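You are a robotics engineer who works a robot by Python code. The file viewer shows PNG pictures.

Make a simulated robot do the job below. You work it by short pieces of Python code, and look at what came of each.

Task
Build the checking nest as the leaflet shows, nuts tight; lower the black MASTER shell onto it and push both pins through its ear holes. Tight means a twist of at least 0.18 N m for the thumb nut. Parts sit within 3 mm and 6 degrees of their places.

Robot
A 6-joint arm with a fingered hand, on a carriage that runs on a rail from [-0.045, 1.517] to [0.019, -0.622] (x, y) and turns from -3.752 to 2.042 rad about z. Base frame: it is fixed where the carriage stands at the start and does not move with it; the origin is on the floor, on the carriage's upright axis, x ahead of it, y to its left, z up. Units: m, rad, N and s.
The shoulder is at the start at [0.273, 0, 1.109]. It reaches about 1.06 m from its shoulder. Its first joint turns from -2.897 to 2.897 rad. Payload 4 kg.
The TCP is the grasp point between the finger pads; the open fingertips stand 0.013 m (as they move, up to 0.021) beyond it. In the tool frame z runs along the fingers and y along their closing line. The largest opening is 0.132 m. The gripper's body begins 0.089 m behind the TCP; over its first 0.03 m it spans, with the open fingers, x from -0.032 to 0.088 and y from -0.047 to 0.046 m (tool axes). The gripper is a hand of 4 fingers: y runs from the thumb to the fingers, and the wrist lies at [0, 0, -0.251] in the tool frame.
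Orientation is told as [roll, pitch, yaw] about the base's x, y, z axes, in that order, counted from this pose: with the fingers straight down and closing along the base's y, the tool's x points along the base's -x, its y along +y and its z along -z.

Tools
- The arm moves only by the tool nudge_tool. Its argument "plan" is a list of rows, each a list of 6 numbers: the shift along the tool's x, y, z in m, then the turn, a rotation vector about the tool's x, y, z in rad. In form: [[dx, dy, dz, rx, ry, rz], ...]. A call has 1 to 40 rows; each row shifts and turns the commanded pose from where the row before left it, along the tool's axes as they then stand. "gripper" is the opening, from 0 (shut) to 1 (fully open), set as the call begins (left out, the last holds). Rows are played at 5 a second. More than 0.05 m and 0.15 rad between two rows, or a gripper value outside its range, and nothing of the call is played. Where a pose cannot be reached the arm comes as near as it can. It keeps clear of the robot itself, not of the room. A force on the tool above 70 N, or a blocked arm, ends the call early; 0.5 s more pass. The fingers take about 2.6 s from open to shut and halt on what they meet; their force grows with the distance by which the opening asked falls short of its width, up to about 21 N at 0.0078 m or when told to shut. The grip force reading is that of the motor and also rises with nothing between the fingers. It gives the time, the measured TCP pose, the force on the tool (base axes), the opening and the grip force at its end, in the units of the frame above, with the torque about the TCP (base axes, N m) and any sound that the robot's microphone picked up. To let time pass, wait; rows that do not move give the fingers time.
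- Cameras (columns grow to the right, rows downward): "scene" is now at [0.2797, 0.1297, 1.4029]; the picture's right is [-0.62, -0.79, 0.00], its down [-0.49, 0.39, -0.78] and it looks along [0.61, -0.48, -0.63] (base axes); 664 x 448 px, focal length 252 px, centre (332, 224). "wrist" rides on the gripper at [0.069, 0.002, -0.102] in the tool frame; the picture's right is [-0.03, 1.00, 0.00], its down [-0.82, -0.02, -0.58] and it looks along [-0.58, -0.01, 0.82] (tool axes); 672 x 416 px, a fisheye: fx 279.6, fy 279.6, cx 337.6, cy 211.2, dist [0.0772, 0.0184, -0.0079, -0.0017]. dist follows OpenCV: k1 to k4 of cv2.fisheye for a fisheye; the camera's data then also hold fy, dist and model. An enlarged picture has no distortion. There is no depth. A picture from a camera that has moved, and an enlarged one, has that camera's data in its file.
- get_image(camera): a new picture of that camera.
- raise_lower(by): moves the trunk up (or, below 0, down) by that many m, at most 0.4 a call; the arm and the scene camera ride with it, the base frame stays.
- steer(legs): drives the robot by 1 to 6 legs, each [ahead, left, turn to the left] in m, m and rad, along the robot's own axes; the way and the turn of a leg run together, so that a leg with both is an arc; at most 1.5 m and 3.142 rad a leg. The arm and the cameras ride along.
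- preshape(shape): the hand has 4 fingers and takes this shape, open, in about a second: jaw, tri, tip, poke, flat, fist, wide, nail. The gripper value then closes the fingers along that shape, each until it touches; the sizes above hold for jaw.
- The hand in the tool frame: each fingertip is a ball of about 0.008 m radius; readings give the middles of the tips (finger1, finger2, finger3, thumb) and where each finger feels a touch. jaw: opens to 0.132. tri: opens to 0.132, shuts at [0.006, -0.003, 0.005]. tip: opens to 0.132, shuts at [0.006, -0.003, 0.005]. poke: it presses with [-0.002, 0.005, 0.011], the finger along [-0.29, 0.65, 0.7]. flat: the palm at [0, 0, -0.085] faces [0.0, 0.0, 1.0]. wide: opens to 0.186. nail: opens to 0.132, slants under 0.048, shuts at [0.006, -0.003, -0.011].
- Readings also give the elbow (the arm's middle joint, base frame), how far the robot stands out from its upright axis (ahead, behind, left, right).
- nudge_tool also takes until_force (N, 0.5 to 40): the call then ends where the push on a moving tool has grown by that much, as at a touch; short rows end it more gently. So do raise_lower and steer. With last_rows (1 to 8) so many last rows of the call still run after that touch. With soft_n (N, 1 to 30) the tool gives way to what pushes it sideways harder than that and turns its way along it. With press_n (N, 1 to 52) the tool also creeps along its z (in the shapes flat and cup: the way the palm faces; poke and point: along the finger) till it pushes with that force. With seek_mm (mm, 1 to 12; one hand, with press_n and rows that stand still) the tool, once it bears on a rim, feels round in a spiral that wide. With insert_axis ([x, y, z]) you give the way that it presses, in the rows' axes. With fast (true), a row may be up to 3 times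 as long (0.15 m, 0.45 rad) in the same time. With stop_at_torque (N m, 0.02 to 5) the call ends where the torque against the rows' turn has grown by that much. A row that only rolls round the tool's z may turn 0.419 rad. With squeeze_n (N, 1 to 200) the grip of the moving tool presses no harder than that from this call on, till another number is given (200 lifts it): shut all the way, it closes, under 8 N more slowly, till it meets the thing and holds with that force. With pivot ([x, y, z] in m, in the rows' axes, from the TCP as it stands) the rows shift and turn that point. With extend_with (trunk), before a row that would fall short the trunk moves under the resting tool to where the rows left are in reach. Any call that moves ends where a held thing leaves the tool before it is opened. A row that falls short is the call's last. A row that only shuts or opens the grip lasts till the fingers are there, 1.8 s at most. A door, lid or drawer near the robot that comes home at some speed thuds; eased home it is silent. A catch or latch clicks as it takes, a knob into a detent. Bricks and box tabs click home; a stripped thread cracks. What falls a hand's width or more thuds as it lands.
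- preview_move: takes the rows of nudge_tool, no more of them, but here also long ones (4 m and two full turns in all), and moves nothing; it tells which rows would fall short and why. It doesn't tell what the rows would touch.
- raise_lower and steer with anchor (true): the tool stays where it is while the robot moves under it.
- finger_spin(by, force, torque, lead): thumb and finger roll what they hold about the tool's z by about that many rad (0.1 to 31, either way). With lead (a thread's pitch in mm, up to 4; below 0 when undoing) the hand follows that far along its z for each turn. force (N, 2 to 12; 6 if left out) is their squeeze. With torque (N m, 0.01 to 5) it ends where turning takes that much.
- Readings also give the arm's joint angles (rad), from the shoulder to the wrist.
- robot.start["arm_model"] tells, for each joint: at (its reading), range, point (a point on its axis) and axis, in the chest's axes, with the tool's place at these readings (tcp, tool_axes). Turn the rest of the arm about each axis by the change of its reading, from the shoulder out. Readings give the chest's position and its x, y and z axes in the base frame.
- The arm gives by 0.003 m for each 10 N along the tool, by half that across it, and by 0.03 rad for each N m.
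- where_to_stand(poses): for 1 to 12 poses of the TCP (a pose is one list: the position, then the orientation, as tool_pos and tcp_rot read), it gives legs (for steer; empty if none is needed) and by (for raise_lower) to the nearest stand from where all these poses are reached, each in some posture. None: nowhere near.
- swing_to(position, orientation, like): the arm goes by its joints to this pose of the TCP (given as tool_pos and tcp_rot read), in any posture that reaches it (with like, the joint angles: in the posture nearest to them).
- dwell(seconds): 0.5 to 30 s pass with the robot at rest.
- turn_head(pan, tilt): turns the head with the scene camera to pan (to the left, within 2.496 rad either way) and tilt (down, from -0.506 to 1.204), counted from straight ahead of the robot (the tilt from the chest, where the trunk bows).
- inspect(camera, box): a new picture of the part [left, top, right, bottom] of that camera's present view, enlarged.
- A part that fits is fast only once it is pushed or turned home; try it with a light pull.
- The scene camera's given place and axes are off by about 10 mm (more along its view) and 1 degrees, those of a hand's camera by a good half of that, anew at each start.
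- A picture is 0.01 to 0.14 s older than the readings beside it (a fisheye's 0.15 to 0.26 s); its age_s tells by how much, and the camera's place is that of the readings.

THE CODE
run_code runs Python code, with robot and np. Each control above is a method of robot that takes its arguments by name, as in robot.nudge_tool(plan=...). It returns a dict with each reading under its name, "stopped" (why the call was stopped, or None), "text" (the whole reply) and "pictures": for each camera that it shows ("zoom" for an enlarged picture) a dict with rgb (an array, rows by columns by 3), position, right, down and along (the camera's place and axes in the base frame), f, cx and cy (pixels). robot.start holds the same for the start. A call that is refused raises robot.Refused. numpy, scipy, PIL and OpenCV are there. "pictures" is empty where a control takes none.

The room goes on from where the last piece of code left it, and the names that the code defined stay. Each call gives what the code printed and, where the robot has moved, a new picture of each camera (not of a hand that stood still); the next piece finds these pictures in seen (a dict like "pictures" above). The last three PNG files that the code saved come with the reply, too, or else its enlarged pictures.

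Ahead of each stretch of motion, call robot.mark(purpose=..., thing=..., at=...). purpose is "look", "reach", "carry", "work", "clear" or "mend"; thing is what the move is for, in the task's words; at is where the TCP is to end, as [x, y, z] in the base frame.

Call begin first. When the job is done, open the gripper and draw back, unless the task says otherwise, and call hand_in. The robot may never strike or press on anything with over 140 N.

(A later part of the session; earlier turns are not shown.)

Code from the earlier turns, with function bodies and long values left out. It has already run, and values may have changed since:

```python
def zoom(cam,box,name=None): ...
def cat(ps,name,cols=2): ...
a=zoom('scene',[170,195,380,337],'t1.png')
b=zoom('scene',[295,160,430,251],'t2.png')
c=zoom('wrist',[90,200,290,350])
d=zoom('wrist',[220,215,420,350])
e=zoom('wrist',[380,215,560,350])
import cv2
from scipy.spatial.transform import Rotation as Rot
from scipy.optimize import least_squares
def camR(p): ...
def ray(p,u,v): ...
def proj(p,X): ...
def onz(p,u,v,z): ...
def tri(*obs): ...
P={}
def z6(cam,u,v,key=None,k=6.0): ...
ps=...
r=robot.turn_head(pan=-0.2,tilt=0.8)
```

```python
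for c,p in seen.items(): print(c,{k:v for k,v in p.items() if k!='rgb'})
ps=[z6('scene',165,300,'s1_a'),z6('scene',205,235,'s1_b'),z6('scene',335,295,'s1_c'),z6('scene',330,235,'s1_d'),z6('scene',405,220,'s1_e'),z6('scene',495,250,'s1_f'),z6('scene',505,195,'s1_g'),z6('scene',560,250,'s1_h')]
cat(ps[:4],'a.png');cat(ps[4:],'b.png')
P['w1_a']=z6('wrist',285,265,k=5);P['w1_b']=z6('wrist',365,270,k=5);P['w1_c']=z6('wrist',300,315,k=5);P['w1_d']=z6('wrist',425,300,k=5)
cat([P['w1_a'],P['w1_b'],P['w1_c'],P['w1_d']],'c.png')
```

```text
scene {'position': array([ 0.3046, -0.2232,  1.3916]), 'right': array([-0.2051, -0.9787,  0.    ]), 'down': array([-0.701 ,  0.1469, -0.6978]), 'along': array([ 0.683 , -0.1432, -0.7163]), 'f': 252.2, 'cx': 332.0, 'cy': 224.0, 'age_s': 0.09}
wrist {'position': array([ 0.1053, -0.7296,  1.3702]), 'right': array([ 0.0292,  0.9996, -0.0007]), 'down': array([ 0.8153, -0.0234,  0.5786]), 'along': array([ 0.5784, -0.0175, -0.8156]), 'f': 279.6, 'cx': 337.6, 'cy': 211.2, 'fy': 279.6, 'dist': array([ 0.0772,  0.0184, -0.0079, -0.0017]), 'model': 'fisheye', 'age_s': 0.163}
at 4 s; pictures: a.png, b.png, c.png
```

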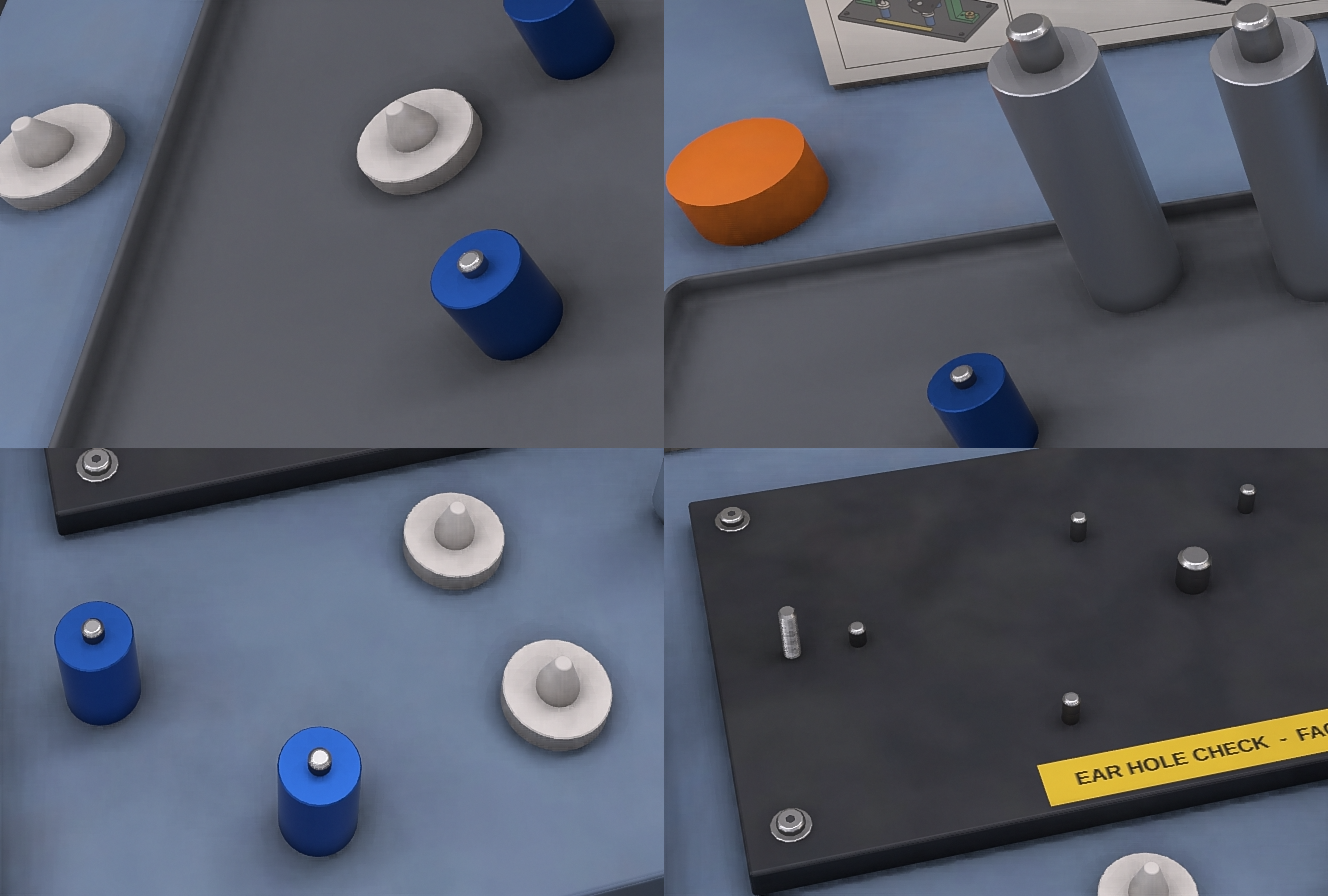

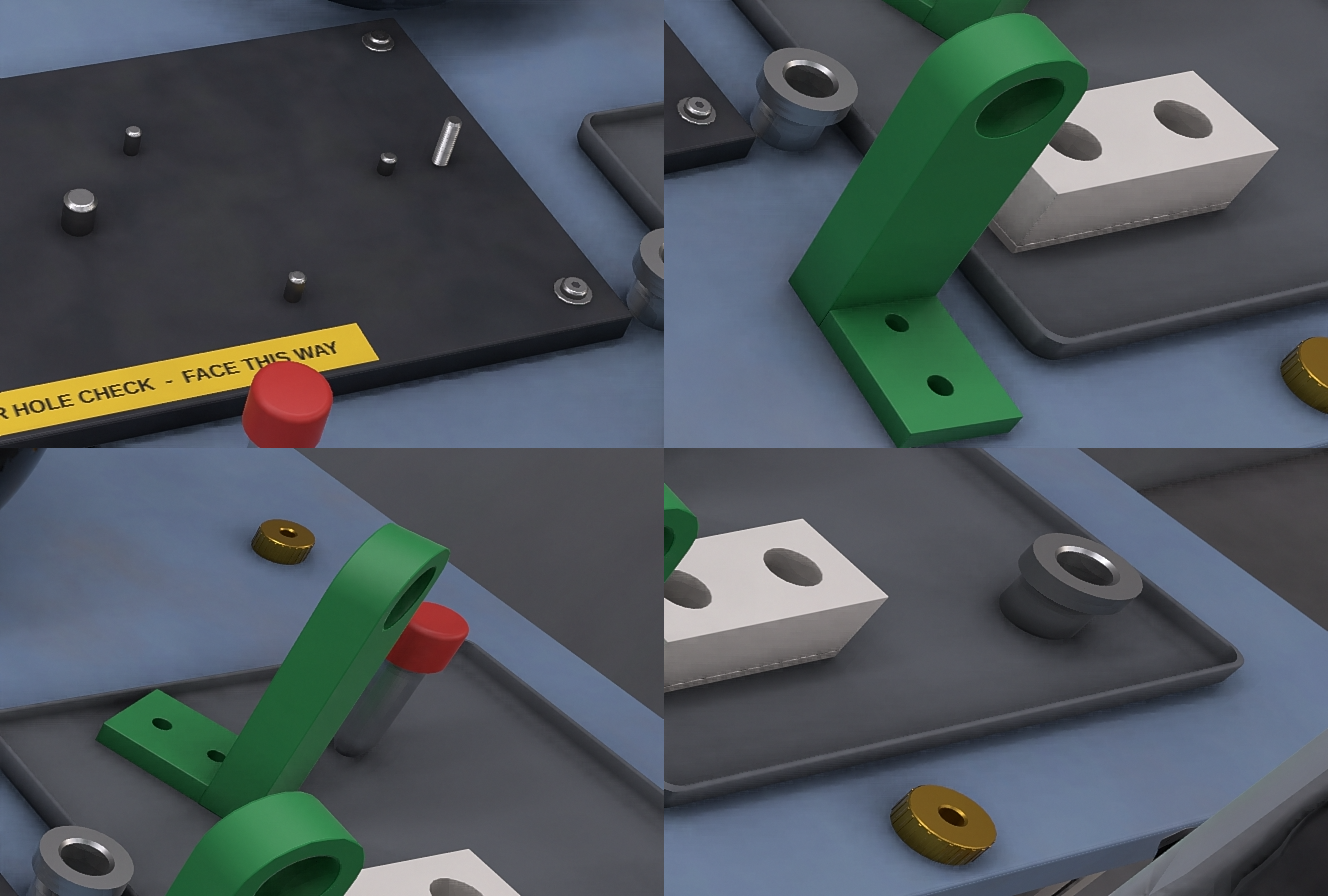

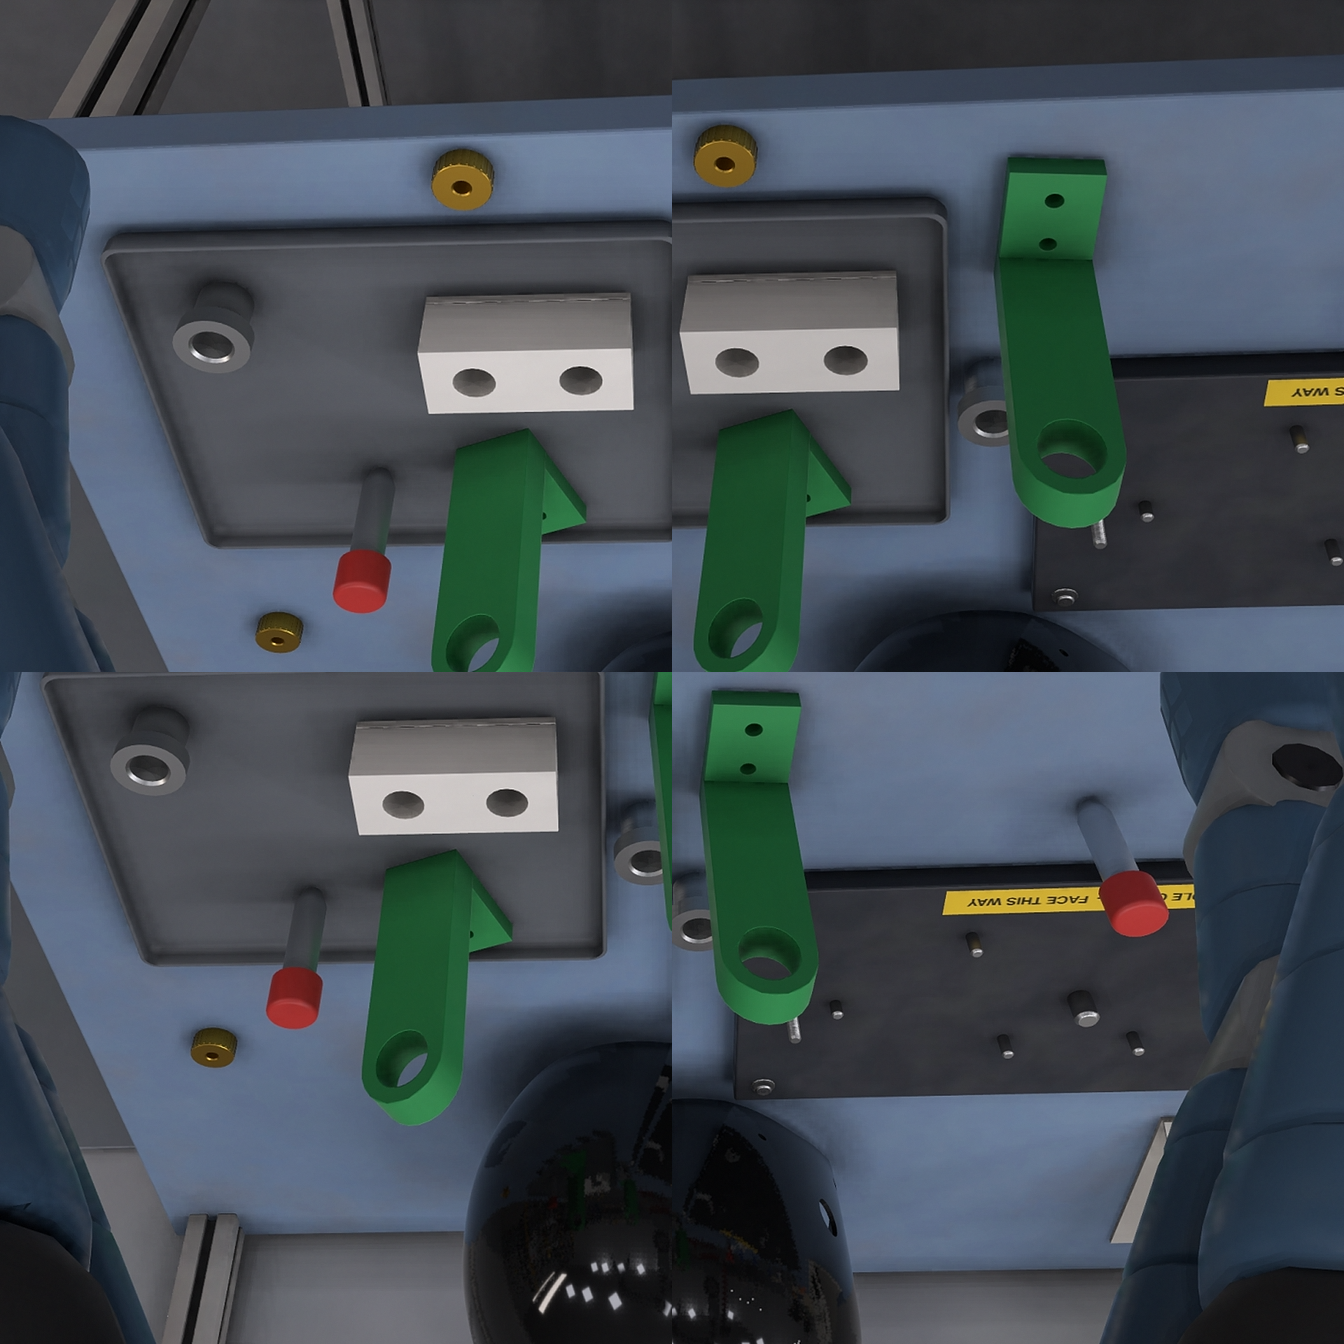

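```python
OBS=[]  # (picture key, view id, point name, u, v)
def add(key,off,**pts):
    for n,(u,v) in pts.items(): OBS.append((key,key.split('_')[0],n,u-off[0],v-off[1]))
add('s0_a',(0,0),postC=(576,68),padC=(506,210),padD=(132,364))
add('s0_b',(664,0),postD=(981,319))
add('s0_c',(0,448),colB=(226,572),colA=(405,516))
add('s0_d',(664,448),pegBL=(878,602),pegBR=(979,552),center=(982,601),pegFL=(970,714),pegFR=(1157,608),dowelL=(775,720),studL=(731,715),dowelR=(1153,524),studR=(1186,484),screwFL=(830,855),padA=(1108,794))
add('s0_e',(0,0),postA=(283,280),postB=(498,294))
add('s0_f',(664,0),screwBR=(1045,427))
add('s0_g',(0,448),br1s=(350,797),blkFR=(437,608))
add('w0_a',(0,0),screwFR=(160,239),screwBR=(235,415),studR=(214,363),dowelR=(267,339),pegFR=(374,277),pegBR=(457,380),center=(515,345),padB=(578,76),padA=(616,168),pin1=(438,245))
add('w0_b',(672,0),screwFL=(1172,230),screwBL=(1157,418),studL=(1143,365),dowelL=(1090,340),pegFL=(953,280),pegBL=(905,391),postB=(1088,66),postA=(1214,155))
add('s1_a',(0,0),padD=(22,124),padC=(395,107),postD=(470,261))
add('s1_b',(664,0),colB=(1028,27),colA=(1252,14),postC=(961,374))
add('s1_c',(0,448),postA=(92,628),postB=(320,760),padA=(457,508),padB=(563,663))
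add('s1_d',(664,448),screwBL=(731,514),studL=(786,611),dowelL=(857,627),pegBL=(1078,517),pegBR=(1248,489),center=(1194,556),pegFL=(1071,698),screwFL=(790,820))
add('s1_e',(0,0),pegFR=(297,277),dowelR=(389,157),studR=(454,120),screwBR=(380,37),screwFR=(576,285),pin1=(291,384))
add('s1_f',(664,0),br1s=(940,385),br1d=(897,323),bush1=(811,78),blkFR=(1278,148),blkFL=(1059,193),blkBR=(1194,71))
add('s1_g',(0,448),nut2=(288,532),pin2=(436,620))
add('s1_h',(664,448),bush2=(1086,565),nut1=(952,815))
add('w1_a',(0,0),nut1=(462,187),bush2=(211,346),pin2=(360,594),nut2=(277,640),blkFR=(418,352),blkFL=(633,347),blkBR=(428,414))
add('w1_b',(672,0),br1s=(1054,200),br1d=(1047,244),bush1=(991,422),screwBR=(1065,599),studR=(1101,544),dowelR=(1147,516))
add('w1_d',(672,672),pin1=(1139,917),center=(1087,1019),pegBR=(1008,1054),pegBL=(1139,1051),pegFR=(978,952))
MOUNT={'scene':np.zeros(6),'wrist':np.zeros(6)}; VOFF={}
def corr(p,m=None,vo=None):
    m=MOUNT[p['cam']] if m is None else m
    R=camR(p); pos=np.array(p['position'])+R@m[:3]; R=R@Rot.from_rotvec(m[3:]).as_matrix()
    if vo is not None: pos=pos+vo[:3]; R=Rot.from_rotvec(vo[3:]).as_matrix()@R
    q=dict(p); q.update(position=pos,right=R[:,0],down=R[:,1],along=R[:,2]); return q
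def C(key): return corr(P[key],vo=VOFF.get(key.split('_')[0]))
PTS={}
LEVEL=[['pegBL','pegBR','pegFL','pegFR'],['screwFL','screwFR','screwBL','screwBR'],['studL','studR'],['dowelL','dowelR'],['postA','postB'],['postC','postD'],['padA','padB','padD'],['colA','colB'],['nut1','nut2'],['blkFR','blkFL','blkBR'],['br1s','br1d']]
PRIOR={}
def BA(verbose=True):
    names=sorted({o[2] for o in OBS}); views=sorted({o[1] for o in OBS})
    X0=[]
    for n in names:
        ob=[(C(o[0]),o[3],o[4]) for o in OBS if o[2]==n]
        X0.append(PTS[n] if n in PTS else (tri(*ob)[0] if len(ob)>1 else onz(*ob[0],0.88)))
    x0=np.concatenate([MOUNT['scene'],MOUNT['wrist']]+[VOFF.get(v,np.zeros(6)) for v in views]+X0)
    nv=len(views); keys=sorted({o[0] for o in OBS})
    grp={k:([names.index(o[2]) for o in OBS if o[0]==k],np.array([o[3:5] for o in OBS if o[0]==k],float)) for k in keys}
    def f(x):
        m={'scene':x[:6],'wrist':x[6:12]}; V=x[12:12+6*nv].reshape(-1,6); X=x[12+6*nv:].reshape(-1,3); r=[]
        for k in keys:
            q=corr(P[k],m[P[k]['cam']],V[views.index(k.split('_')[0])]); i,uv=grp[k]
            r.append(((proj(q,X[i])-uv)/1.0).ravel())
        r.append(x[:6]/[.007,.007,.012,.015,.015,.015]); r.append(x[6:12]/[.004,.004,.007,.009,.009,.009])
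        r.append((V/[.0008,.0008,.0008,.0015,.0015,.0015]).ravel())
        for g in LEVEL:
            z=np.array([X[names.index(n),2] for n in g if n in names])
            if len(z)>1: r.append((z-z.mean())/0.0002)
        for n,(val,sig) in PRIOR.items():
            if n in names: r.append((X[names.index(n)]-val)/sig)
        return np.concatenate(r)
    s=least_squares(f,x0,loss='soft_l1',f_scale=2.0,x_scale=0.001)
    x=s.x; MOUNT['scene']=x[:6]; MOUNT['wrist']=x[6:12]
    for i,v in enumerate(views): VOFF[v]=x[12+6*i:18+6*i]
    for i,n in enumerate(names): PTS[n]=x[12+6*nv+3*i:15+6*nv+3*i]
    res=[(round(float(np.linalg.norm(proj(C(o[0]),PTS[o[2]])[0]-o[3:5])),1),o[0],o[2]) for o in OBS]
    print('rms',np.sqrt(np.mean([r[0]**2 for r in res])),sorted(res)[-5:]); print(MOUNT)
    if verbose:
        for v in views: print(v,VOFF[v])
        for n in names: print(n,PTS[n])
BA()
```

```text
rms 0.7344770396269242 [(1.5, 'w1_a', 'blkBR'), (1.6, 'w0_a', 'studR'), (1.8, 's0_d', 'screwFL'), (2.5, 'w1_d', 'pin1'), (2.7, 's1_e', 'pin1')]
{'scene': array([ 0.0004, -0.0039, -0.0006,  0.0085,  0.0206,  0.0039]), 'wrist': array([-0.0019, -0.0041, -0.0095, -0.0114, -0.0072, -0.0074])}
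s0 [-0.0001  0.0003 -0.0003 -0.0002 -0.0001  0.0003]
s1 [ 0.0003 -0.0002  0.0003 -0.0001  0.0001 -0.0005]
w0 [-0.0002 -0.0005 -0.0001 -0.0013 -0.0004 -0.0002]
w1 [-0.      0.0004  0.0001  0.001   0.0001  0.0003]
blkBR [ 0.6496 -0.8429  0.9244]
blkFL [ 0.6002 -0.7334  0.9245]
blkFR [ 0.6024 -0.8429  0.9244]
br1d [ 0.5759 -0.6572  0.8916]
br1s [ 0.546  -0.6553  0.8916]
bush1 [ 0.6906 -0.6839  0.9125]
bush2 [ 0.6034 -0.952   0.9175]
center [ 0.7855 -0.4283  0.9126]
colA [ 0.7731 -0.1414  1.0289]
colB [ 0.7834 -0.0608  1.0288]
dowelL [ 0.7808 -0.2691  0.9046]
dowelR [ 0.7896 -0.5882  0.9046]
nut1 [ 0.5182 -0.816   0.893 ]
nut2 [ 0.9228 -0.9789  0.893 ]
padA [ 0.6258 -0.3601  0.9077]
padB [ 0.5538 -0.3779  0.9076]
padC [0.6748 0.0369 0.9119]
padD [0.7    0.1693 0.9076]
pegBL [ 0.827  -0.3836  0.909 ]
pegBR [ 0.8296 -0.4702  0.909 ]
pegFL [ 0.7158 -0.3512  0.909 ]
pegFR [ 0.72   -0.5087  0.909 ]
pin1 [ 0.623  -0.4527  0.9618]
pin2 [ 0.7522 -0.887   0.9666]
postA [ 0.593  -0.2159  0.9253]
postB [ 0.5288 -0.2826  0.9254]
postC [ 0.7077 -0.0134  0.9292]
postD [ 0.5951 -0.0076  0.9292]
screwBL [ 0.8739 -0.2211  0.9001]
screwBR [ 0.8845 -0.6303  0.9001]
screwFL [ 0.6842 -0.2266  0.9001]
screwFR [ 0.6958 -0.636   0.9001]
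studL [ 0.7797 -0.2389  0.9226]
studR [ 0.7901 -0.6177  0.9225]
at 4 s; pictures: none, as the robot has not moved
```

```python
def circ_from(key,c,*uv):
    # radius and z of a horizontal circle about the axis through c, from the left/right/near points
    pass
def zaxis(key,xy,u,v,R,off=(0,0)):
    # height at which the ray passes the near side of a cylinder of radius R
    o,d=ray(C(key),u-off[0],v-off[1]); h=np.linalg.norm(d[:2]); t=((np.array(xy[:2])-o[:2])@d[:2]/h-R)/h
    return o[2]+t*d[2]
def rad(key,xy,u,v,off=(0,0)):
    o,d=ray(C(key),u-off[0],v-off[1]); n=np.array([-d[1],d[0]]);n/=np.linalg.norm(n); return abs((np.array(xy[:2])-o[:2])@n)
o=(0,448)
R=(rad('s1_c',PTS['postB'],278,770,o)+rad('s1_c',PTS['postB'],361,770,o))/2; print('post R',R,'top',zaxis('s1_c',PTS['postB'],320,806,R,o),'bot',zaxis('s1_c',PTS['postB'],319,856,R,o))
R=(rad('s1_c',PTS['padA'],403,537,o)+rad('s1_c',PTS['padA'],504,537,o))/2; print('pad R',R,'top',zaxis('s1_c',PTS['padA'],453,577,R,o),'bot',zaxis('s1_c',PTS['padA'],452,590,R,o))
R=(rad('s0_c',PTS['colA'],365,548,o)+rad('s0_c',PTS['colA'],454,548,o))/2; print('col R',R,'top',zaxis('s0_c',PTS['colA'],412,574,R,o),'bot',zaxis('s0_c',PTS['colA'],436,782,R,o), 'peg R',(rad('s0_c',PTS['colA'],389,535,o)+rad('s0_c',PTS['colA'],425,535,o))/2)
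o=(664,448)
R=(rad('s1_d',PTS['center'],1176,580,o)+rad('s1_d',PTS['center'],1210,580,o))/2; print('center R',R,'bot',zaxis('s1_d',PTS['center'],1193,593,R,o))
R=(rad('s1_d',PTS['pegFL'],1062,712,o)+rad('s1_d',PTS['pegFL'],1080,712,o))/2; print('peg R',R,'bot',zaxis('s1_d',PTS['pegFL'],1071,724,R,o))
print('cap',tri((C('s0_h'),956-664,494-448),(C('s1_b'),735-664,162)))
cat([z6('scene',420,140,'s1_i',k=4.5),z6('scene',235,188),z6('scene',288,180),z6('scene',290,150)],'a.png')
cat([z6('wrist',360,365,'w1_e',k=5),z6('wrist',570,290,'w1_f',k=5)],'b.png')
```

```text
post R 0.013676715051857143 top 0.9210084290200989 bot 0.8824171501984003
pad R 0.019689276463847702 top 0.8896818119467449 bot 0.8805155356557609
col R 0.01956912344211101 top 1.0110594235845811 bot 0.8844047135251254 peg R 0.007865424057017267
center R 0.007889799366136282 bot 0.8964333697659548
peg R 0.003863736690960392 bot 0.8966628633433661
cap (array([0.8711, 0.1105, 0.9071]), [0.0001, 0.0001])
at 4 s; pictures: a.png, b.png
```

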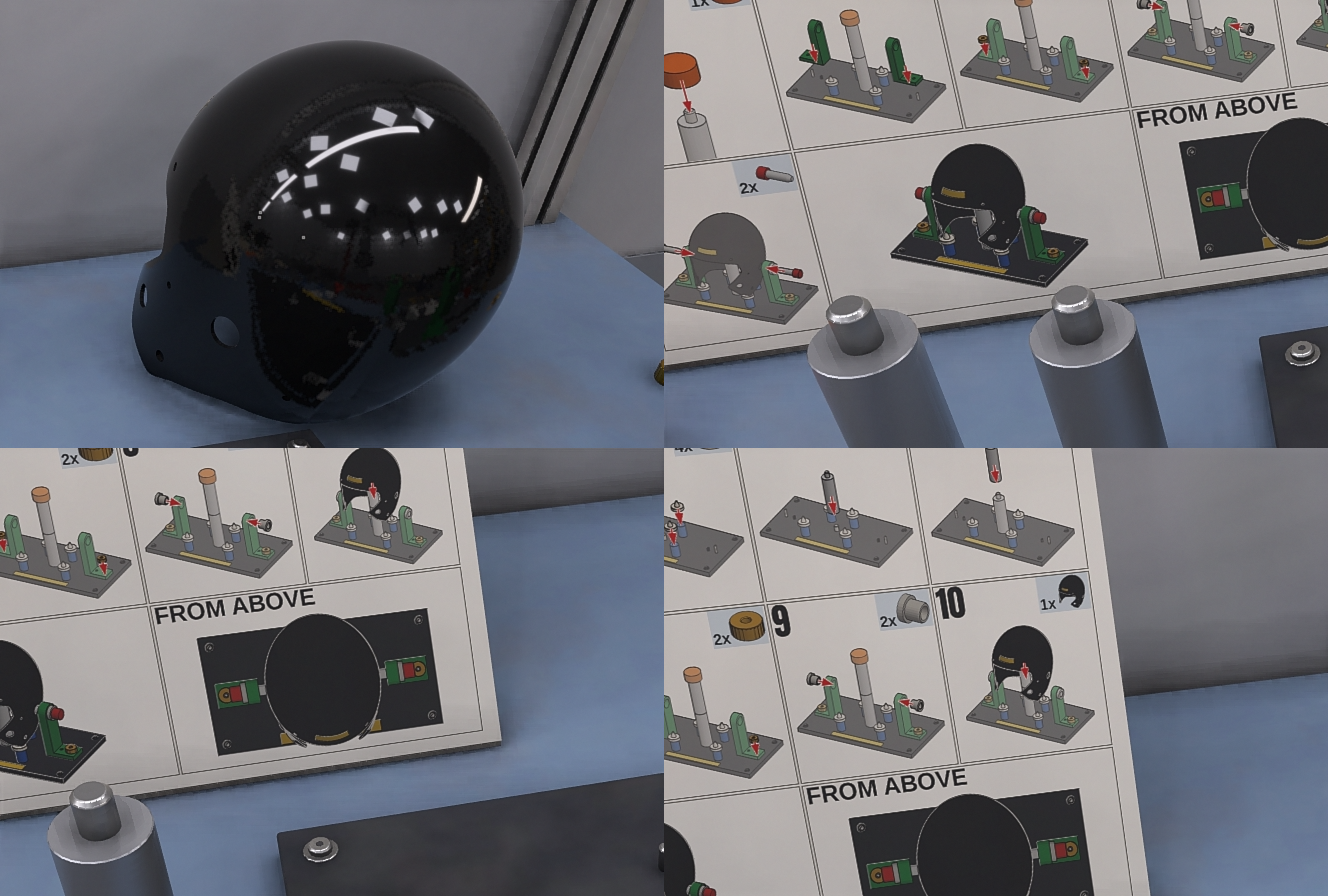

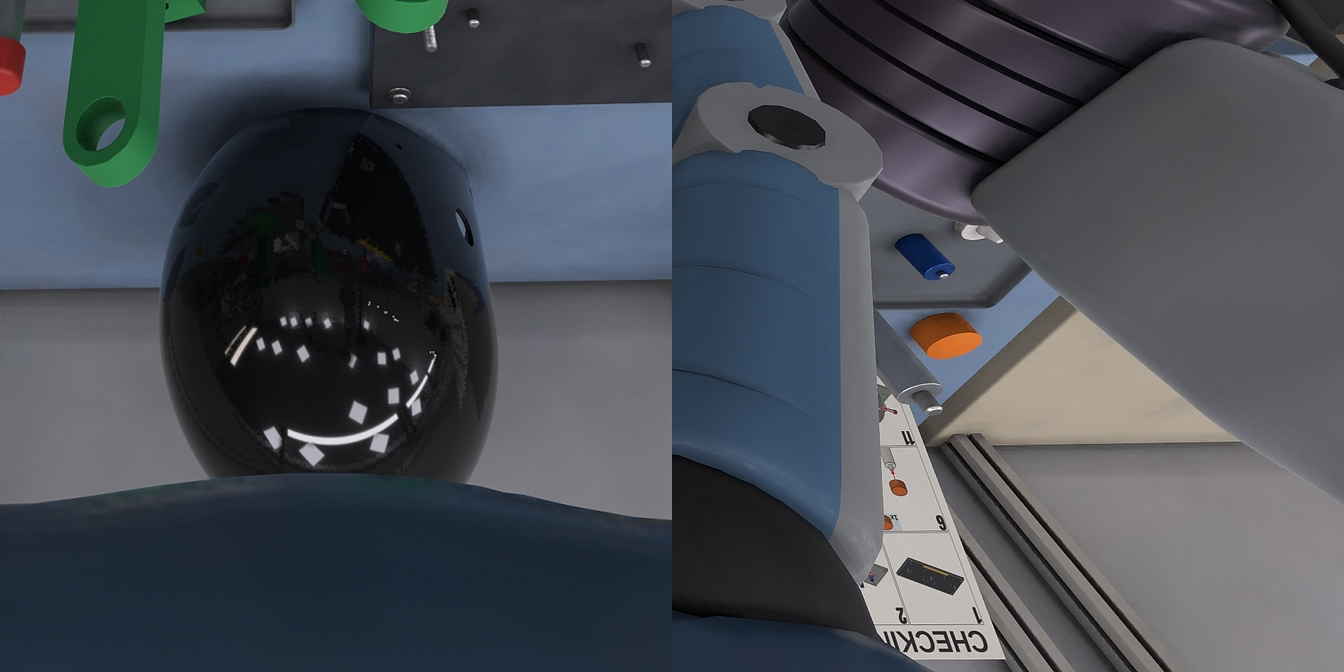

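```python
from scipy.spatial.transform import Slerp
R0=np.diag([-1.,1,-1])
def Rrpy(rpy): return Rot.from_euler('xyz',rpy).as_matrix()@R0
def Ry(yaw): return Rrpy([0,0,yaw])
def rpyR(R): return Rot.from_matrix(R@R0).as_euler('xyz')
AM=robot.start['arm_model']; JR=np.array(AM['range']); JI=[0,1,3,4,5,6]
def fk(q,chest=None,full=False):
    cp,cR=CHEST if chest is None else chest
    R=np.eye(3);t=np.zeros(3);pts=[]
    for i in range(7):
        a=np.array(AM['axis'][i]);p=np.array(AM['point'][i]);pts.append(cp+cR@(R@p+t))
        if i==2: continue
        Ri=Rot.from_rotvec(a/np.linalg.norm(a)*(q[i]-AM['at'][i])).as_matrix()
        t=t+R@(p-Ri@p);R=R@Ri
    pos=cp+cR@(R@np.array(AM['tcp'])+t);Rt=cR@R@np.array(AM['tool_axes']).T
    return (pos,Rt,pts) if full else (pos,Rt)
def ik(p,R,q0,chest=None):
    def f(x):
        q=np.zeros(7);q[JI]=x;a,b=fk(q,chest)
        return np.concatenate([a-p,0.3*Rot.from_matrix(b@R.T).as_rotvec()])
    lo,hi=JR[JI,0],JR[JI,1]
    s=least_squares(f,np.clip(np.array(q0)[JI],lo+1e-3,hi-1e-3),bounds=(lo,hi));q=np.zeros(7);q[JI]=s.x
    return q,float(np.linalg.norm(s.fun))
LAST=None;CMD=None
def upd(r,sync=False):
    global LAST,CHEST,CMD,MP,MR,Q
    LAST=r;MP=np.array(r['tool_pos']);MR=Rrpy(r['tcp_rot']);Q=np.array(r['joint angles'])
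    A=np.array(r['chest axes']);U,_,Vt=np.linalg.svd(A);CHEST=(np.array(r['chest position']),U@Vt)
    if sync or CMD is None: CMD=[MP.copy(),MR.copy()]
    return r
def show(r=None,extra=True):
    r=LAST if r is None else r
    print('t',r['clock'],'pos',r['tool_pos'],'rot',r['tcp_rot'],'F',r['contact_force'],'T',r['torque'],'w',r['grip_width'],'ff',r['finger_force'],'stop:',r['stopped'])
    if extra:
        known=('clock','tool_pos','tcp_rot','contact_force','torque','grip_width','finger_force','shape','elbow','trunk travel','robot x','stands out','chest','head pan')
        for l in r['text'].split('\n'):
            if not l.startswith(known): print('   ',l)
def rows_for(poses,start=None):
    p,R=CMD if start is None else start;rows=[]
    for p2,R2 in poses:
        rows.append([float(x) for x in np.concatenate([R.T@(p2-p),Rot.from_matrix(R.T@R2).as_rotvec()])]);p,R=p2,R2
    return rows
def path(way,step=0.045,rstep=0.135,blend=0.04,start=None,ease=True):
    # way: list of (p,R); corners are rounded; returns row poses
    W=[tuple(CMD if start is None else start)]+[(np.array(p,float),R) for p,R in way]
    D=[];
    for (p1,R1),(p2,R2) in zip(W[:-1],W[1:]):
        rv=Rot.from_matrix(R1.T@R2).as_rotvec();n=max(2,int(np.ceil(max(np.linalg.norm(p2-p1)/0.001,np.linalg.norm(rv)/0.003))))
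        for s in np.arange(n)/n: D.append((p1+(p2-p1)*s,R1@Rot.from_rotvec(rv*s).as_matrix()))
    D.append(W[-1]);Pp=np.array([d[0] for d in D]);Qq=Rot.from_matrix(np.array([d[1] for d in D])).as_quat()
    for i in range(1,len(Qq)):
        if Qq[i]@Qq[i-1]<0: Qq[i]*=-1
    k=int(blend/0.001);N=len(D)
    if k>0 and len(W)>2:
        Ps=Pp.copy();Qs=Qq.copy()
        for i in range(N):
            h=min(k,i,N-1-i);Ps[i]=Pp[i-h:i+h+1].mean(0);Qs[i]=Qq[i-h:i+h+1].mean(0)
        Pp,Qq=Ps,Qs
    Rs=Rot.from_quat(Qq);c=np.maximum(np.linalg.norm(np.diff(Pp,axis=0),axis=1)/step,(Rs[:-1].inv()*Rs[1:]).magnitude()/rstep)
    S=np.concatenate([[0],np.cumsum(c)]);T=S[-1]
    if ease and T>1.5:
        n=int(np.ceil(T+1.0));w=np.ones(n);w[0]=.55;w[-1]=.45
    else: n=max(1,int(np.ceil(T)));w=np.ones(n)
    ts=np.cumsum(w)/w.sum()*T;out=[]
    for t in ts[:-1]:
        i=int(np.argmin(abs(S-t)));out.append((Pp[i],Rs[i].as_matrix()))
    out.append(W[-1]);return out
def play(poses,still=0,**kw):
    global CMD
    rows=rows_for(poses)+[[0.]*6]*still
    for i in range(0,len(rows),40):
        r=robot.nudge_tool(plan=rows[i:i+40],**kw)
        if r['stopped']: break
    if poses: CMD=[np.array(poses[-1][0]),np.array(poses[-1][1])]
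    upd(r,sync=bool(r['stopped']) or 'press_n' in kw or 'soft_n' in kw);return r
def go(way,step=0.045,rstep=0.135,blend=0.04,**kw): return play(path(way,step,rstep,blend),**kw)
def chk(poses,q=None,chest=None):
    q=Q if q is None else q;qs=[];worst=0
    for p,R in poses:
        q,e=ik(p,R,q,chest);qs.append(q);worst=max(worst,e)
    qs=np.array(qs);print('n',len(poses),'worst',round(worst,4),'qmin',qs.min(0)[JI],'qmax',qs.max(0)[JI]);return qs
upd(r,True)
print(fk(Q)[0],MP)
pA=PTS['postA'];q,e=ik(np.array([pA[0],pA[1],1.17]),Ry(-np.pi/2),[-0.5,0,0,2,0,1,0.5]);print(q,e)
low=(CHEST[0]+[0,0,-0.17],CHEST[1])
for n in ['postA','postB','postC','postD','padA','padB','padC','padD','pegBR','colB']:
    print(n,*ik(np.array([*PTS[n][:2],0.895 if n!='colB' else 1.05]),Ry(-np.pi/2),q,low))
# joint-space arc to above post A
q1=q;poses=[fk(Q+(q1-Q)*s) for s in np.linspace(0,1,36)[1:]]
print(np.array([p for p,R in poses])[::4]);print(np.abs(np.array(rows_for(poses))).max(0))
print(robot.preview_move(plan=rows_for(poses))['text'])
```

```text
[ 0.1771 -0.7312  1.2702] [ 0.1737 -0.7306  1.2692]
[-0.5206 -0.104   0.      2.0894  0.0001  1.1561  0.525 ] 5.882946017674888e-12
postA [-0.5206  0.0156  0.      2.2735  0.0001  0.8525  0.525 ] 1.226394869470915e-07
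postB [-0.4252 -0.19    0.      2.4811  0.0001  0.8505  0.4295] 8.662841456129389e-11
postC [-0.7289  0.4612  0.      1.6404  0.0001  1.0399  0.7333] 6.759415410260168e-10
postD [-0.8905  0.3076  0.      1.8834  0.0001  0.9506  0.8949] 1.0687948408301679e-12
padA [-0.0959 -0.0143  0.      2.3073  0.0001  0.8486  0.1002] 1.584979266784938e-14
padB [-0.0568 -0.1871  0.      2.4786  0.0001  0.8501  0.0611] 1.7929780734536938e-07
padC [-0.8313  0.488   0.      1.5959  0.0001  1.0577  0.8356] 6.947610565000389e-09
padD [-0.9317  0.7838  0.      1.0685  0.0001  1.2893  0.9361] 2.7699347336231157e-11
pegBR [ 0.1427  0.4203  0.      1.7072  0.0001  1.014  -0.1384] 2.6062477510192904e-14
colB [-0.5853  0.4533  0.      1.2304  0.0001  1.4579  0.5897] 1.682297209950496e-11
[[ 0.2003 -0.7383  1.2673]
 [ 0.297  -0.7499  1.2557]
 [ 0.3934 -0.7344  1.2441]
 [ 0.4821 -0.6929  1.2325]
 [ 0.5561 -0.6284  1.221 ]
 [ 0.6096 -0.5461  1.2096]
 [ 0.6384 -0.4522  1.1982]
 [ 0.6402 -0.3541  1.1868]
 [ 0.6151 -0.2595  1.1756]]
[0.0267 0.0246 0.0029 0.0024 0.0004 0.1453]
every row is in reach
fingertips at the last pose, as now bent (base frame): [[0.665, -0.196, 1.166], [0.665, -0.232, 1.166], [0.517, -0.233, 1.166], [0.517, -0.197, 1.166]]
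at 4 s; pictures: scene, wrist
```

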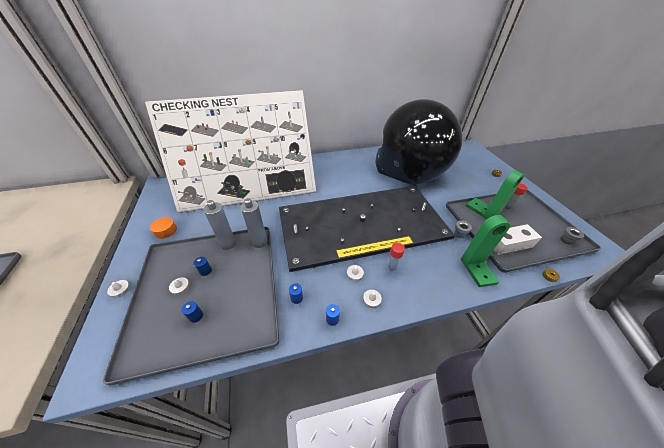

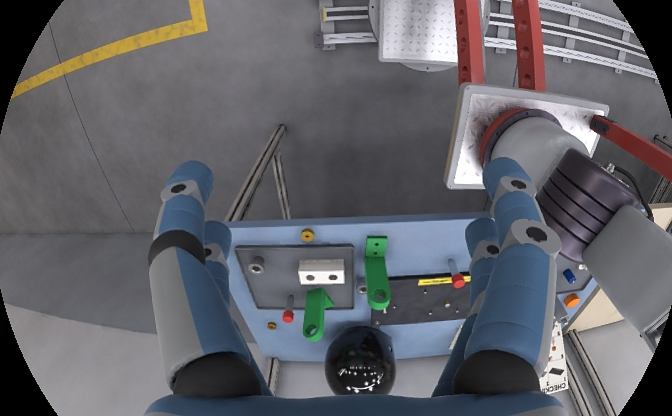

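```python
robot.mark(purpose='reach',thing='blue post 1',at=[float(pA[0]),float(pA[1]),0.905])
poses[-1]=(np.array([pA[0],pA[1],1.17]),Ry(-np.pi/2))
r=play(poses,gripper=0.046/0.132);show()
print(r['pictures']['wrist']['position'],r['pictures']['wrist']['right'],r['pictures']['wrist']['along'])
P['w2_a']=z6('wrist',337,160,k=3);P['w2_b']=z6('wrist',337,270,k=3)
cat([P['w2_a'],P['w2_b']],'a.png')
r=upd(robot.raise_lower(by=-0.17));CMD[0]=CMD[0]+[0,0,-0.17];show();print(r['chest position'])
```

```text
t 11.3 pos [0.5908, -0.2158, 1.1721] rot [0.002, -0.005, -1.567] F [-1.2, -0.5, -0.4] T [-0.01, 0.0, 0.01] w 0.0445 ff 0.1 stop: None
    fingertips: [[0.018, 0.0313, 0.0055], [-0.0171, 0.0309, 0.0046], [-0.0189, -0.0308, 0.0047], [0.0177, -0.0317, 0.0052]]
    joint angles: [-0.538, -0.108, 0.0, 2.086, -0.005, 1.162, 0.531]
    joints allow a turn about the tool's z of: [2.443, -3.491]
Traceback (most recent call last):
  File "code11", line 5, in <module>
    print(r['pictures']['wrist']['position'],r['pictures']['wrist']['right'],r['pictures']['wrist']['along'])
          ~~~~~~~~~~~~~^^^^^^^^^
KeyError: 'wrist'
at 11 s; pictures: scene, wrist
```

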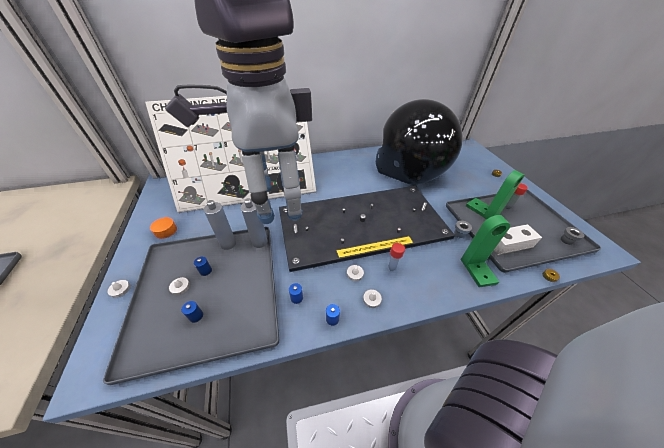

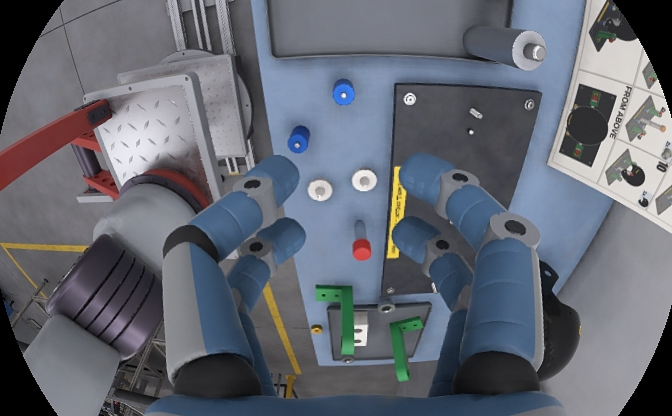

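```python
print({k:v for k,v in seen['wrist'].items() if k!='rgb'})
P['w2_a']=z6('wrist',335,140,k=4);P['w2_b']=z6('wrist',480,95,k=4);P['w2_c']=z6('wrist',360,310,k=4)
cat([P['w2_a'],P['w2_b'],P['w2_c']],'a.png')
cat([z6('scene',262,120,'s2_a',k=2.5),z6('scene',275,195,'s2_b',k=6)],'b.png')
print(seen['scene']['position'],seen['scene']['along'])
```

```text
{'position': array([ 0.591 , -0.1454,  1.2736]), 'right': array([ 0.9998, -0.0213,  0.0035]), 'down': array([-0.0194, -0.8139,  0.5806]), 'along': array([-0.0095, -0.5805, -0.8142]), 'f': 279.6, 'cx': 337.6, 'cy': 211.2, 'fy': 279.6, 'dist': array([ 0.0772,  0.0184, -0.0079, -0.0017]), 'model': 'fisheye', 'age_s': 0.154}
[ 0.3047 -0.2231  1.3915] [ 0.6829 -0.1431 -0.7163]
at 11 s; pictures: a.png, b.png
```

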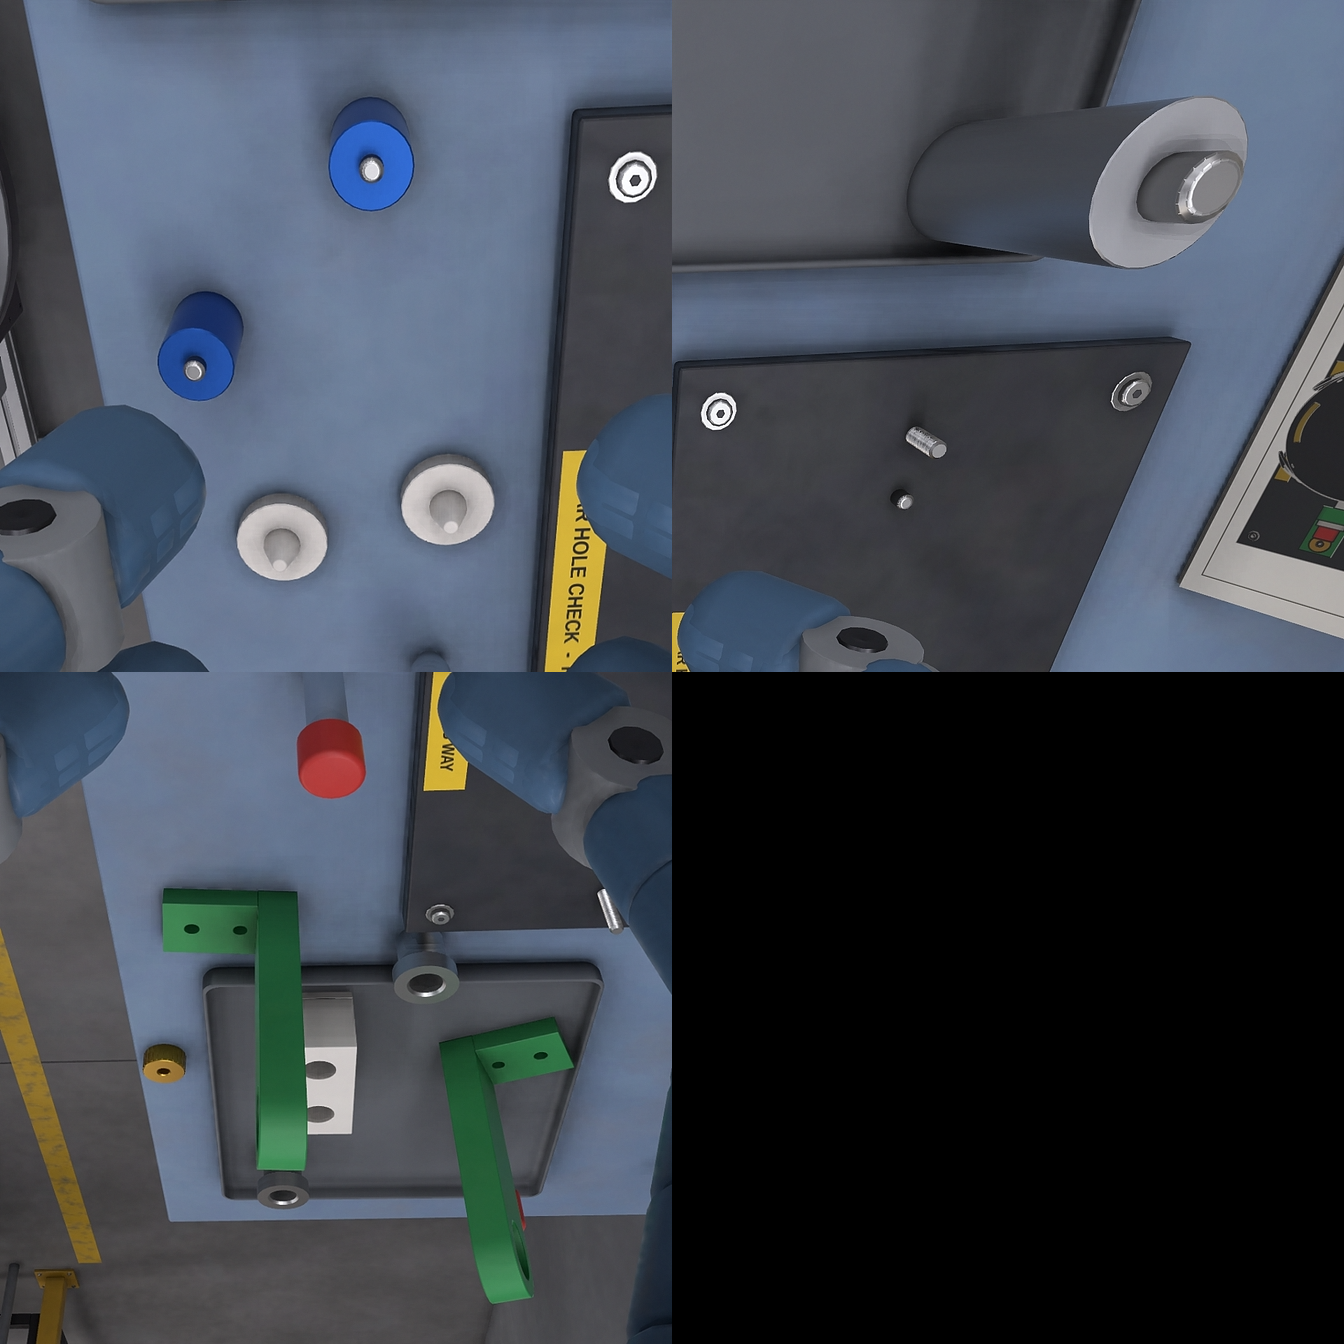

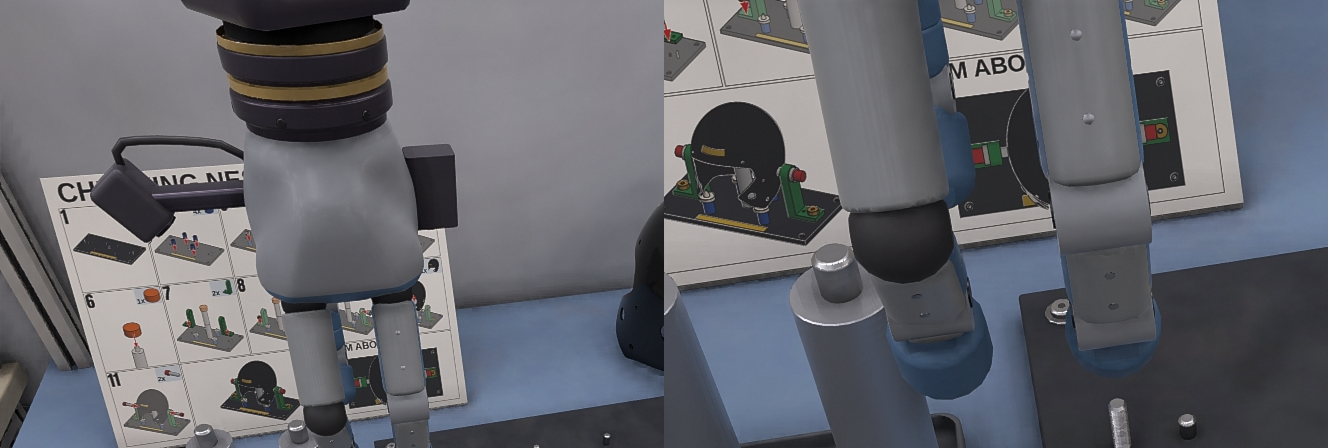

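```python
add('w2_a',(0,0),postA=(372,170),postB=(193,370),padA=(450,527),padB=(279,565),screwFL=(635,180))
add('w2_b',(672,0),screwFL=(720,413),screwBL=(1137,394),studL=(939,451),dowelL=(907,502),colA=(1216,186))
add('w2_c',(0,672),pin1=(331,772),screwFR=(441,917),studR=(616,931),br1s=(191,929),br1d=(240,930),bush1=(426,983),nut1=(163,1071),bush2=(283,1196),br2s=(541,1055),br2d=(498,1065),blkBR=(352,1133))
add('s1_g',(0,448),br2s=(162,724),br2d=(215,756))
import re
src_sig=[.0002,.0002,.0002,.0004,.0004,.0004]
def BA(verbose=True):
    names=sorted({o[2] for o in OBS}); views=sorted({o[1] for o in OBS})
    X0=[]
    for n in names:
        ob=[(C(o[0]),o[3],o[4]) for o in OBS if o[2]==n]
        X0.append(PTS[n] if n in PTS else (tri(*ob)[0] if len(ob)>1 else onz(*ob[0],0.88)))
    x0=np.concatenate([MOUNT['scene'],MOUNT['wrist']]+[VOFF.get(v,np.zeros(6)) for v in views]+X0)
    nv=len(views); keys=sorted({o[0] for o in OBS})
    grp={k:([names.index(o[2]) for o in OBS if o[0]==k],np.array([o[3:5] for o in OBS if o[0]==k],float)) for k in keys}
    def f(x):
        m={'scene':x[:6],'wrist':x[6:12]}; V=x[12:12+6*nv].reshape(-1,6); X=x[12+6*nv:].reshape(-1,3); r=[]
        for k in keys:
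            q=corr(P[k],m[P[k]['cam']],V[views.index(k.split('_')[0])]); i,uv=grp[k]
            r.append(((proj(q,X[i])-uv)/1.0).ravel())
        r.append(x[:6]/[.007,.007,.012,.015,.015,.015]); r.append(x[6:12]/[.004,.004,.007,.009,.009,.009])
        r.append((V/src_sig).ravel())
        for g in LEVEL:
            z=np.array([X[names.index(n),2] for n in g if n in names])
            if len(z)>1: r.append((z-z.mean())/0.0002)
        for n,(val,sig) in PRIOR.items():
            if n in names: r.append((X[names.index(n)]-val)/sig)
        return np.concatenate(r)
    s=least_squares(f,x0,loss='soft_l1',f_scale=2.0,x_scale=0.001)
    x=s.x; MOUNT['scene']=x[:6]; MOUNT['wrist']=x[6:12]
    for i,v in enumerate(views): VOFF[v]=x[12+6*i:18+6*i]
    for i,n in enumerate(names): PTS[n]=x[12+6*nv+3*i:15+6*nv+3*i]
    res=[(round(float(np.linalg.norm(proj(C(o[0]),PTS[o[2]])[0]-o[3:5])),1),o[0],o[2]) for o in OBS]
    print('rms',np.sqrt(np.mean([r[0]**2 for r in res])),sorted(res)[-5:]); print(MOUNT)
    if verbose:
        for v in views: print(v,VOFF[v])
        print({n:PTS[n].round(4).tolist() for n in names})
BA()
HM=[]
def logmount(r=None):
    w=robot.get_image(camera='wrist')['pictures']['wrist'];HM.append((MR.T@(w['position']-MP),MR.T@camR(w)));return w
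for p,rr in [(robot.start['pictures']['wrist'],robot.start)]:
    Rr=Rrpy(rr['tcp_rot']);HM.append((Rr.T@(p['position']-rr['tool_pos']),Rr.T@camR(p)))
Rr=Rrpy([-0.001,0,-0.006]);HM.append((Rr.T@(P['w1_a']['position']-np.array([0.1737,-0.7306,1.2692])),Rr.T@camR(P['w1_a'])))
logmount()
r=upd(robot.raise_lower(by=-0.17));CMD[0]=CMD[0]+[0,0,-0.17];show();print(r['chest position'])
logmount()
for h in HM: print(h[0],Rot.from_matrix(h[1]).as_rotvec())
```

```text
rms 0.9211995959900188 [(1.8, 's0_d', 'screwFL'), (1.9, 'w0_a', 'studR'), (2.0, 's0_c', 'colA'), (2.9, 'w2_c', 'pin1'), (5.7, 's1_e', 'pin1')]
{'scene': array([ 0.0003, -0.0106, -0.0112,  0.0089,  0.0189,  0.0033]), 'wrist': array([-0.0031, -0.0009, -0.0198, -0.0139, -0.0053, -0.0091])}
s0 [-0.      0.0001 -0.      0.0001  0.0001  0.0002]
s1 [ 0.0001 -0.0001  0.     -0.0001 -0.0001 -0.0002]
w0 [-0.     -0.0001 -0.     -0.0003  0.     -0.0003]
w1 [0.     0.0001 0.     0.0003 0.     0.0002]
w2 [-0.     -0.     -0.     -0.0001  0.      0.0001]
{'blkBR': [0.6502, -0.8436, 0.9342], 'blkFL': [0.6001, -0.7338, 0.9343], 'blkFR': [0.6025, -0.8437, 0.9342], 'br1d': [0.5754, -0.6572, 0.9015], 'br1s': [0.5454, -0.6554, 0.9015], 'br2d': [0.753, -0.8032, 0.9067], 'br2s': [0.782, -0.7942, 0.9048], 'bush1': [0.6904, -0.6836, 0.9225], 'bush2': [0.6036, -0.953, 0.9274], 'center': [0.7855, -0.427, 0.9229], 'colA': [0.7732, -0.1387, 1.0395], 'colB': [0.7829, -0.0581, 1.0395], 'dowelL': [0.7808, -0.2671, 0.9147], 'dowelR': [0.7899, -0.5875, 0.9147], 'nut1': [0.5177, -0.8165, 0.903], 'nut2': [0.9247, -0.9795, 0.903], 'padA': [0.6249, -0.3588, 0.918], 'padB': [0.5526, -0.3769, 0.918], 'padC': [0.6735, 0.0398, 0.9224], 'padD': [0.6986, 0.1728, 0.918], 'pegBL': [0.8271, -0.382, 0.9193], 'pegBR': [0.8298, -0.4689, 0.9192], 'pegFL': [0.7154,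 -0.3497, 0.9192], 'pegFR': [0.7197, -0.5078, 0.9192], 'pin1': [0.621, -0.4515, 0.972], 'pin2': [0.7528, -0.8874, 0.977], 'postA': [0.5924, -0.2144, 0.935], 'postB': [0.5279, -0.2814, 0.935], 'postC': [0.7067, -0.0107, 0.9397], 'postD': [0.5936, -0.005, 0.9396], 'screwBL': [0.8741, -0.2191, 0.9102], 'screwBR': [0.8853, -0.6295, 0.9102], 'screwFL': [0.6836, -0.2248, 0.9103], 'screwFR': [0.6958, -0.6354, 0.9102], 'studL': [0.7791, -0.237, 0.9332], 'studR': [0.79, -0.6169, 0.9331]}
t 14.0 pos [0.5917, -0.2169, 1.002] rot [0.002, -0.002, -1.568] F [0.7, -0.4, 0.1] T [-0.01, -0.03, 0.01] w 0.0445 ff 0.0 stop: None
    fingertips: [[0.018, 0.0313, 0.0055], [-0.0171, 0.0309, 0.0046], [-0.0189, -0.0308, 0.0047], [0.0177, -0.0317, 0.0052]]
    joint angles: [-0.607, -0.199, 0.0, 2.173, -0.002, 1.166, 0.602]
[0.3292, -0.3941, 0.9407]
[ 0.0668  0.0029 -0.1025] [-0.4776 -0.4901  1.5415]
[ 0.0684  0.0005 -0.101 ] [-0.4793 -0.4901  1.5386]
[ 0.0699  0.0007 -0.1018] [-0.4779 -0.4879  1.5412]
[ 0.0694  0.0009 -0.1019] [-0.4753 -0.4901  1.5422]
at 14 s; pictures: scene, wrist
```

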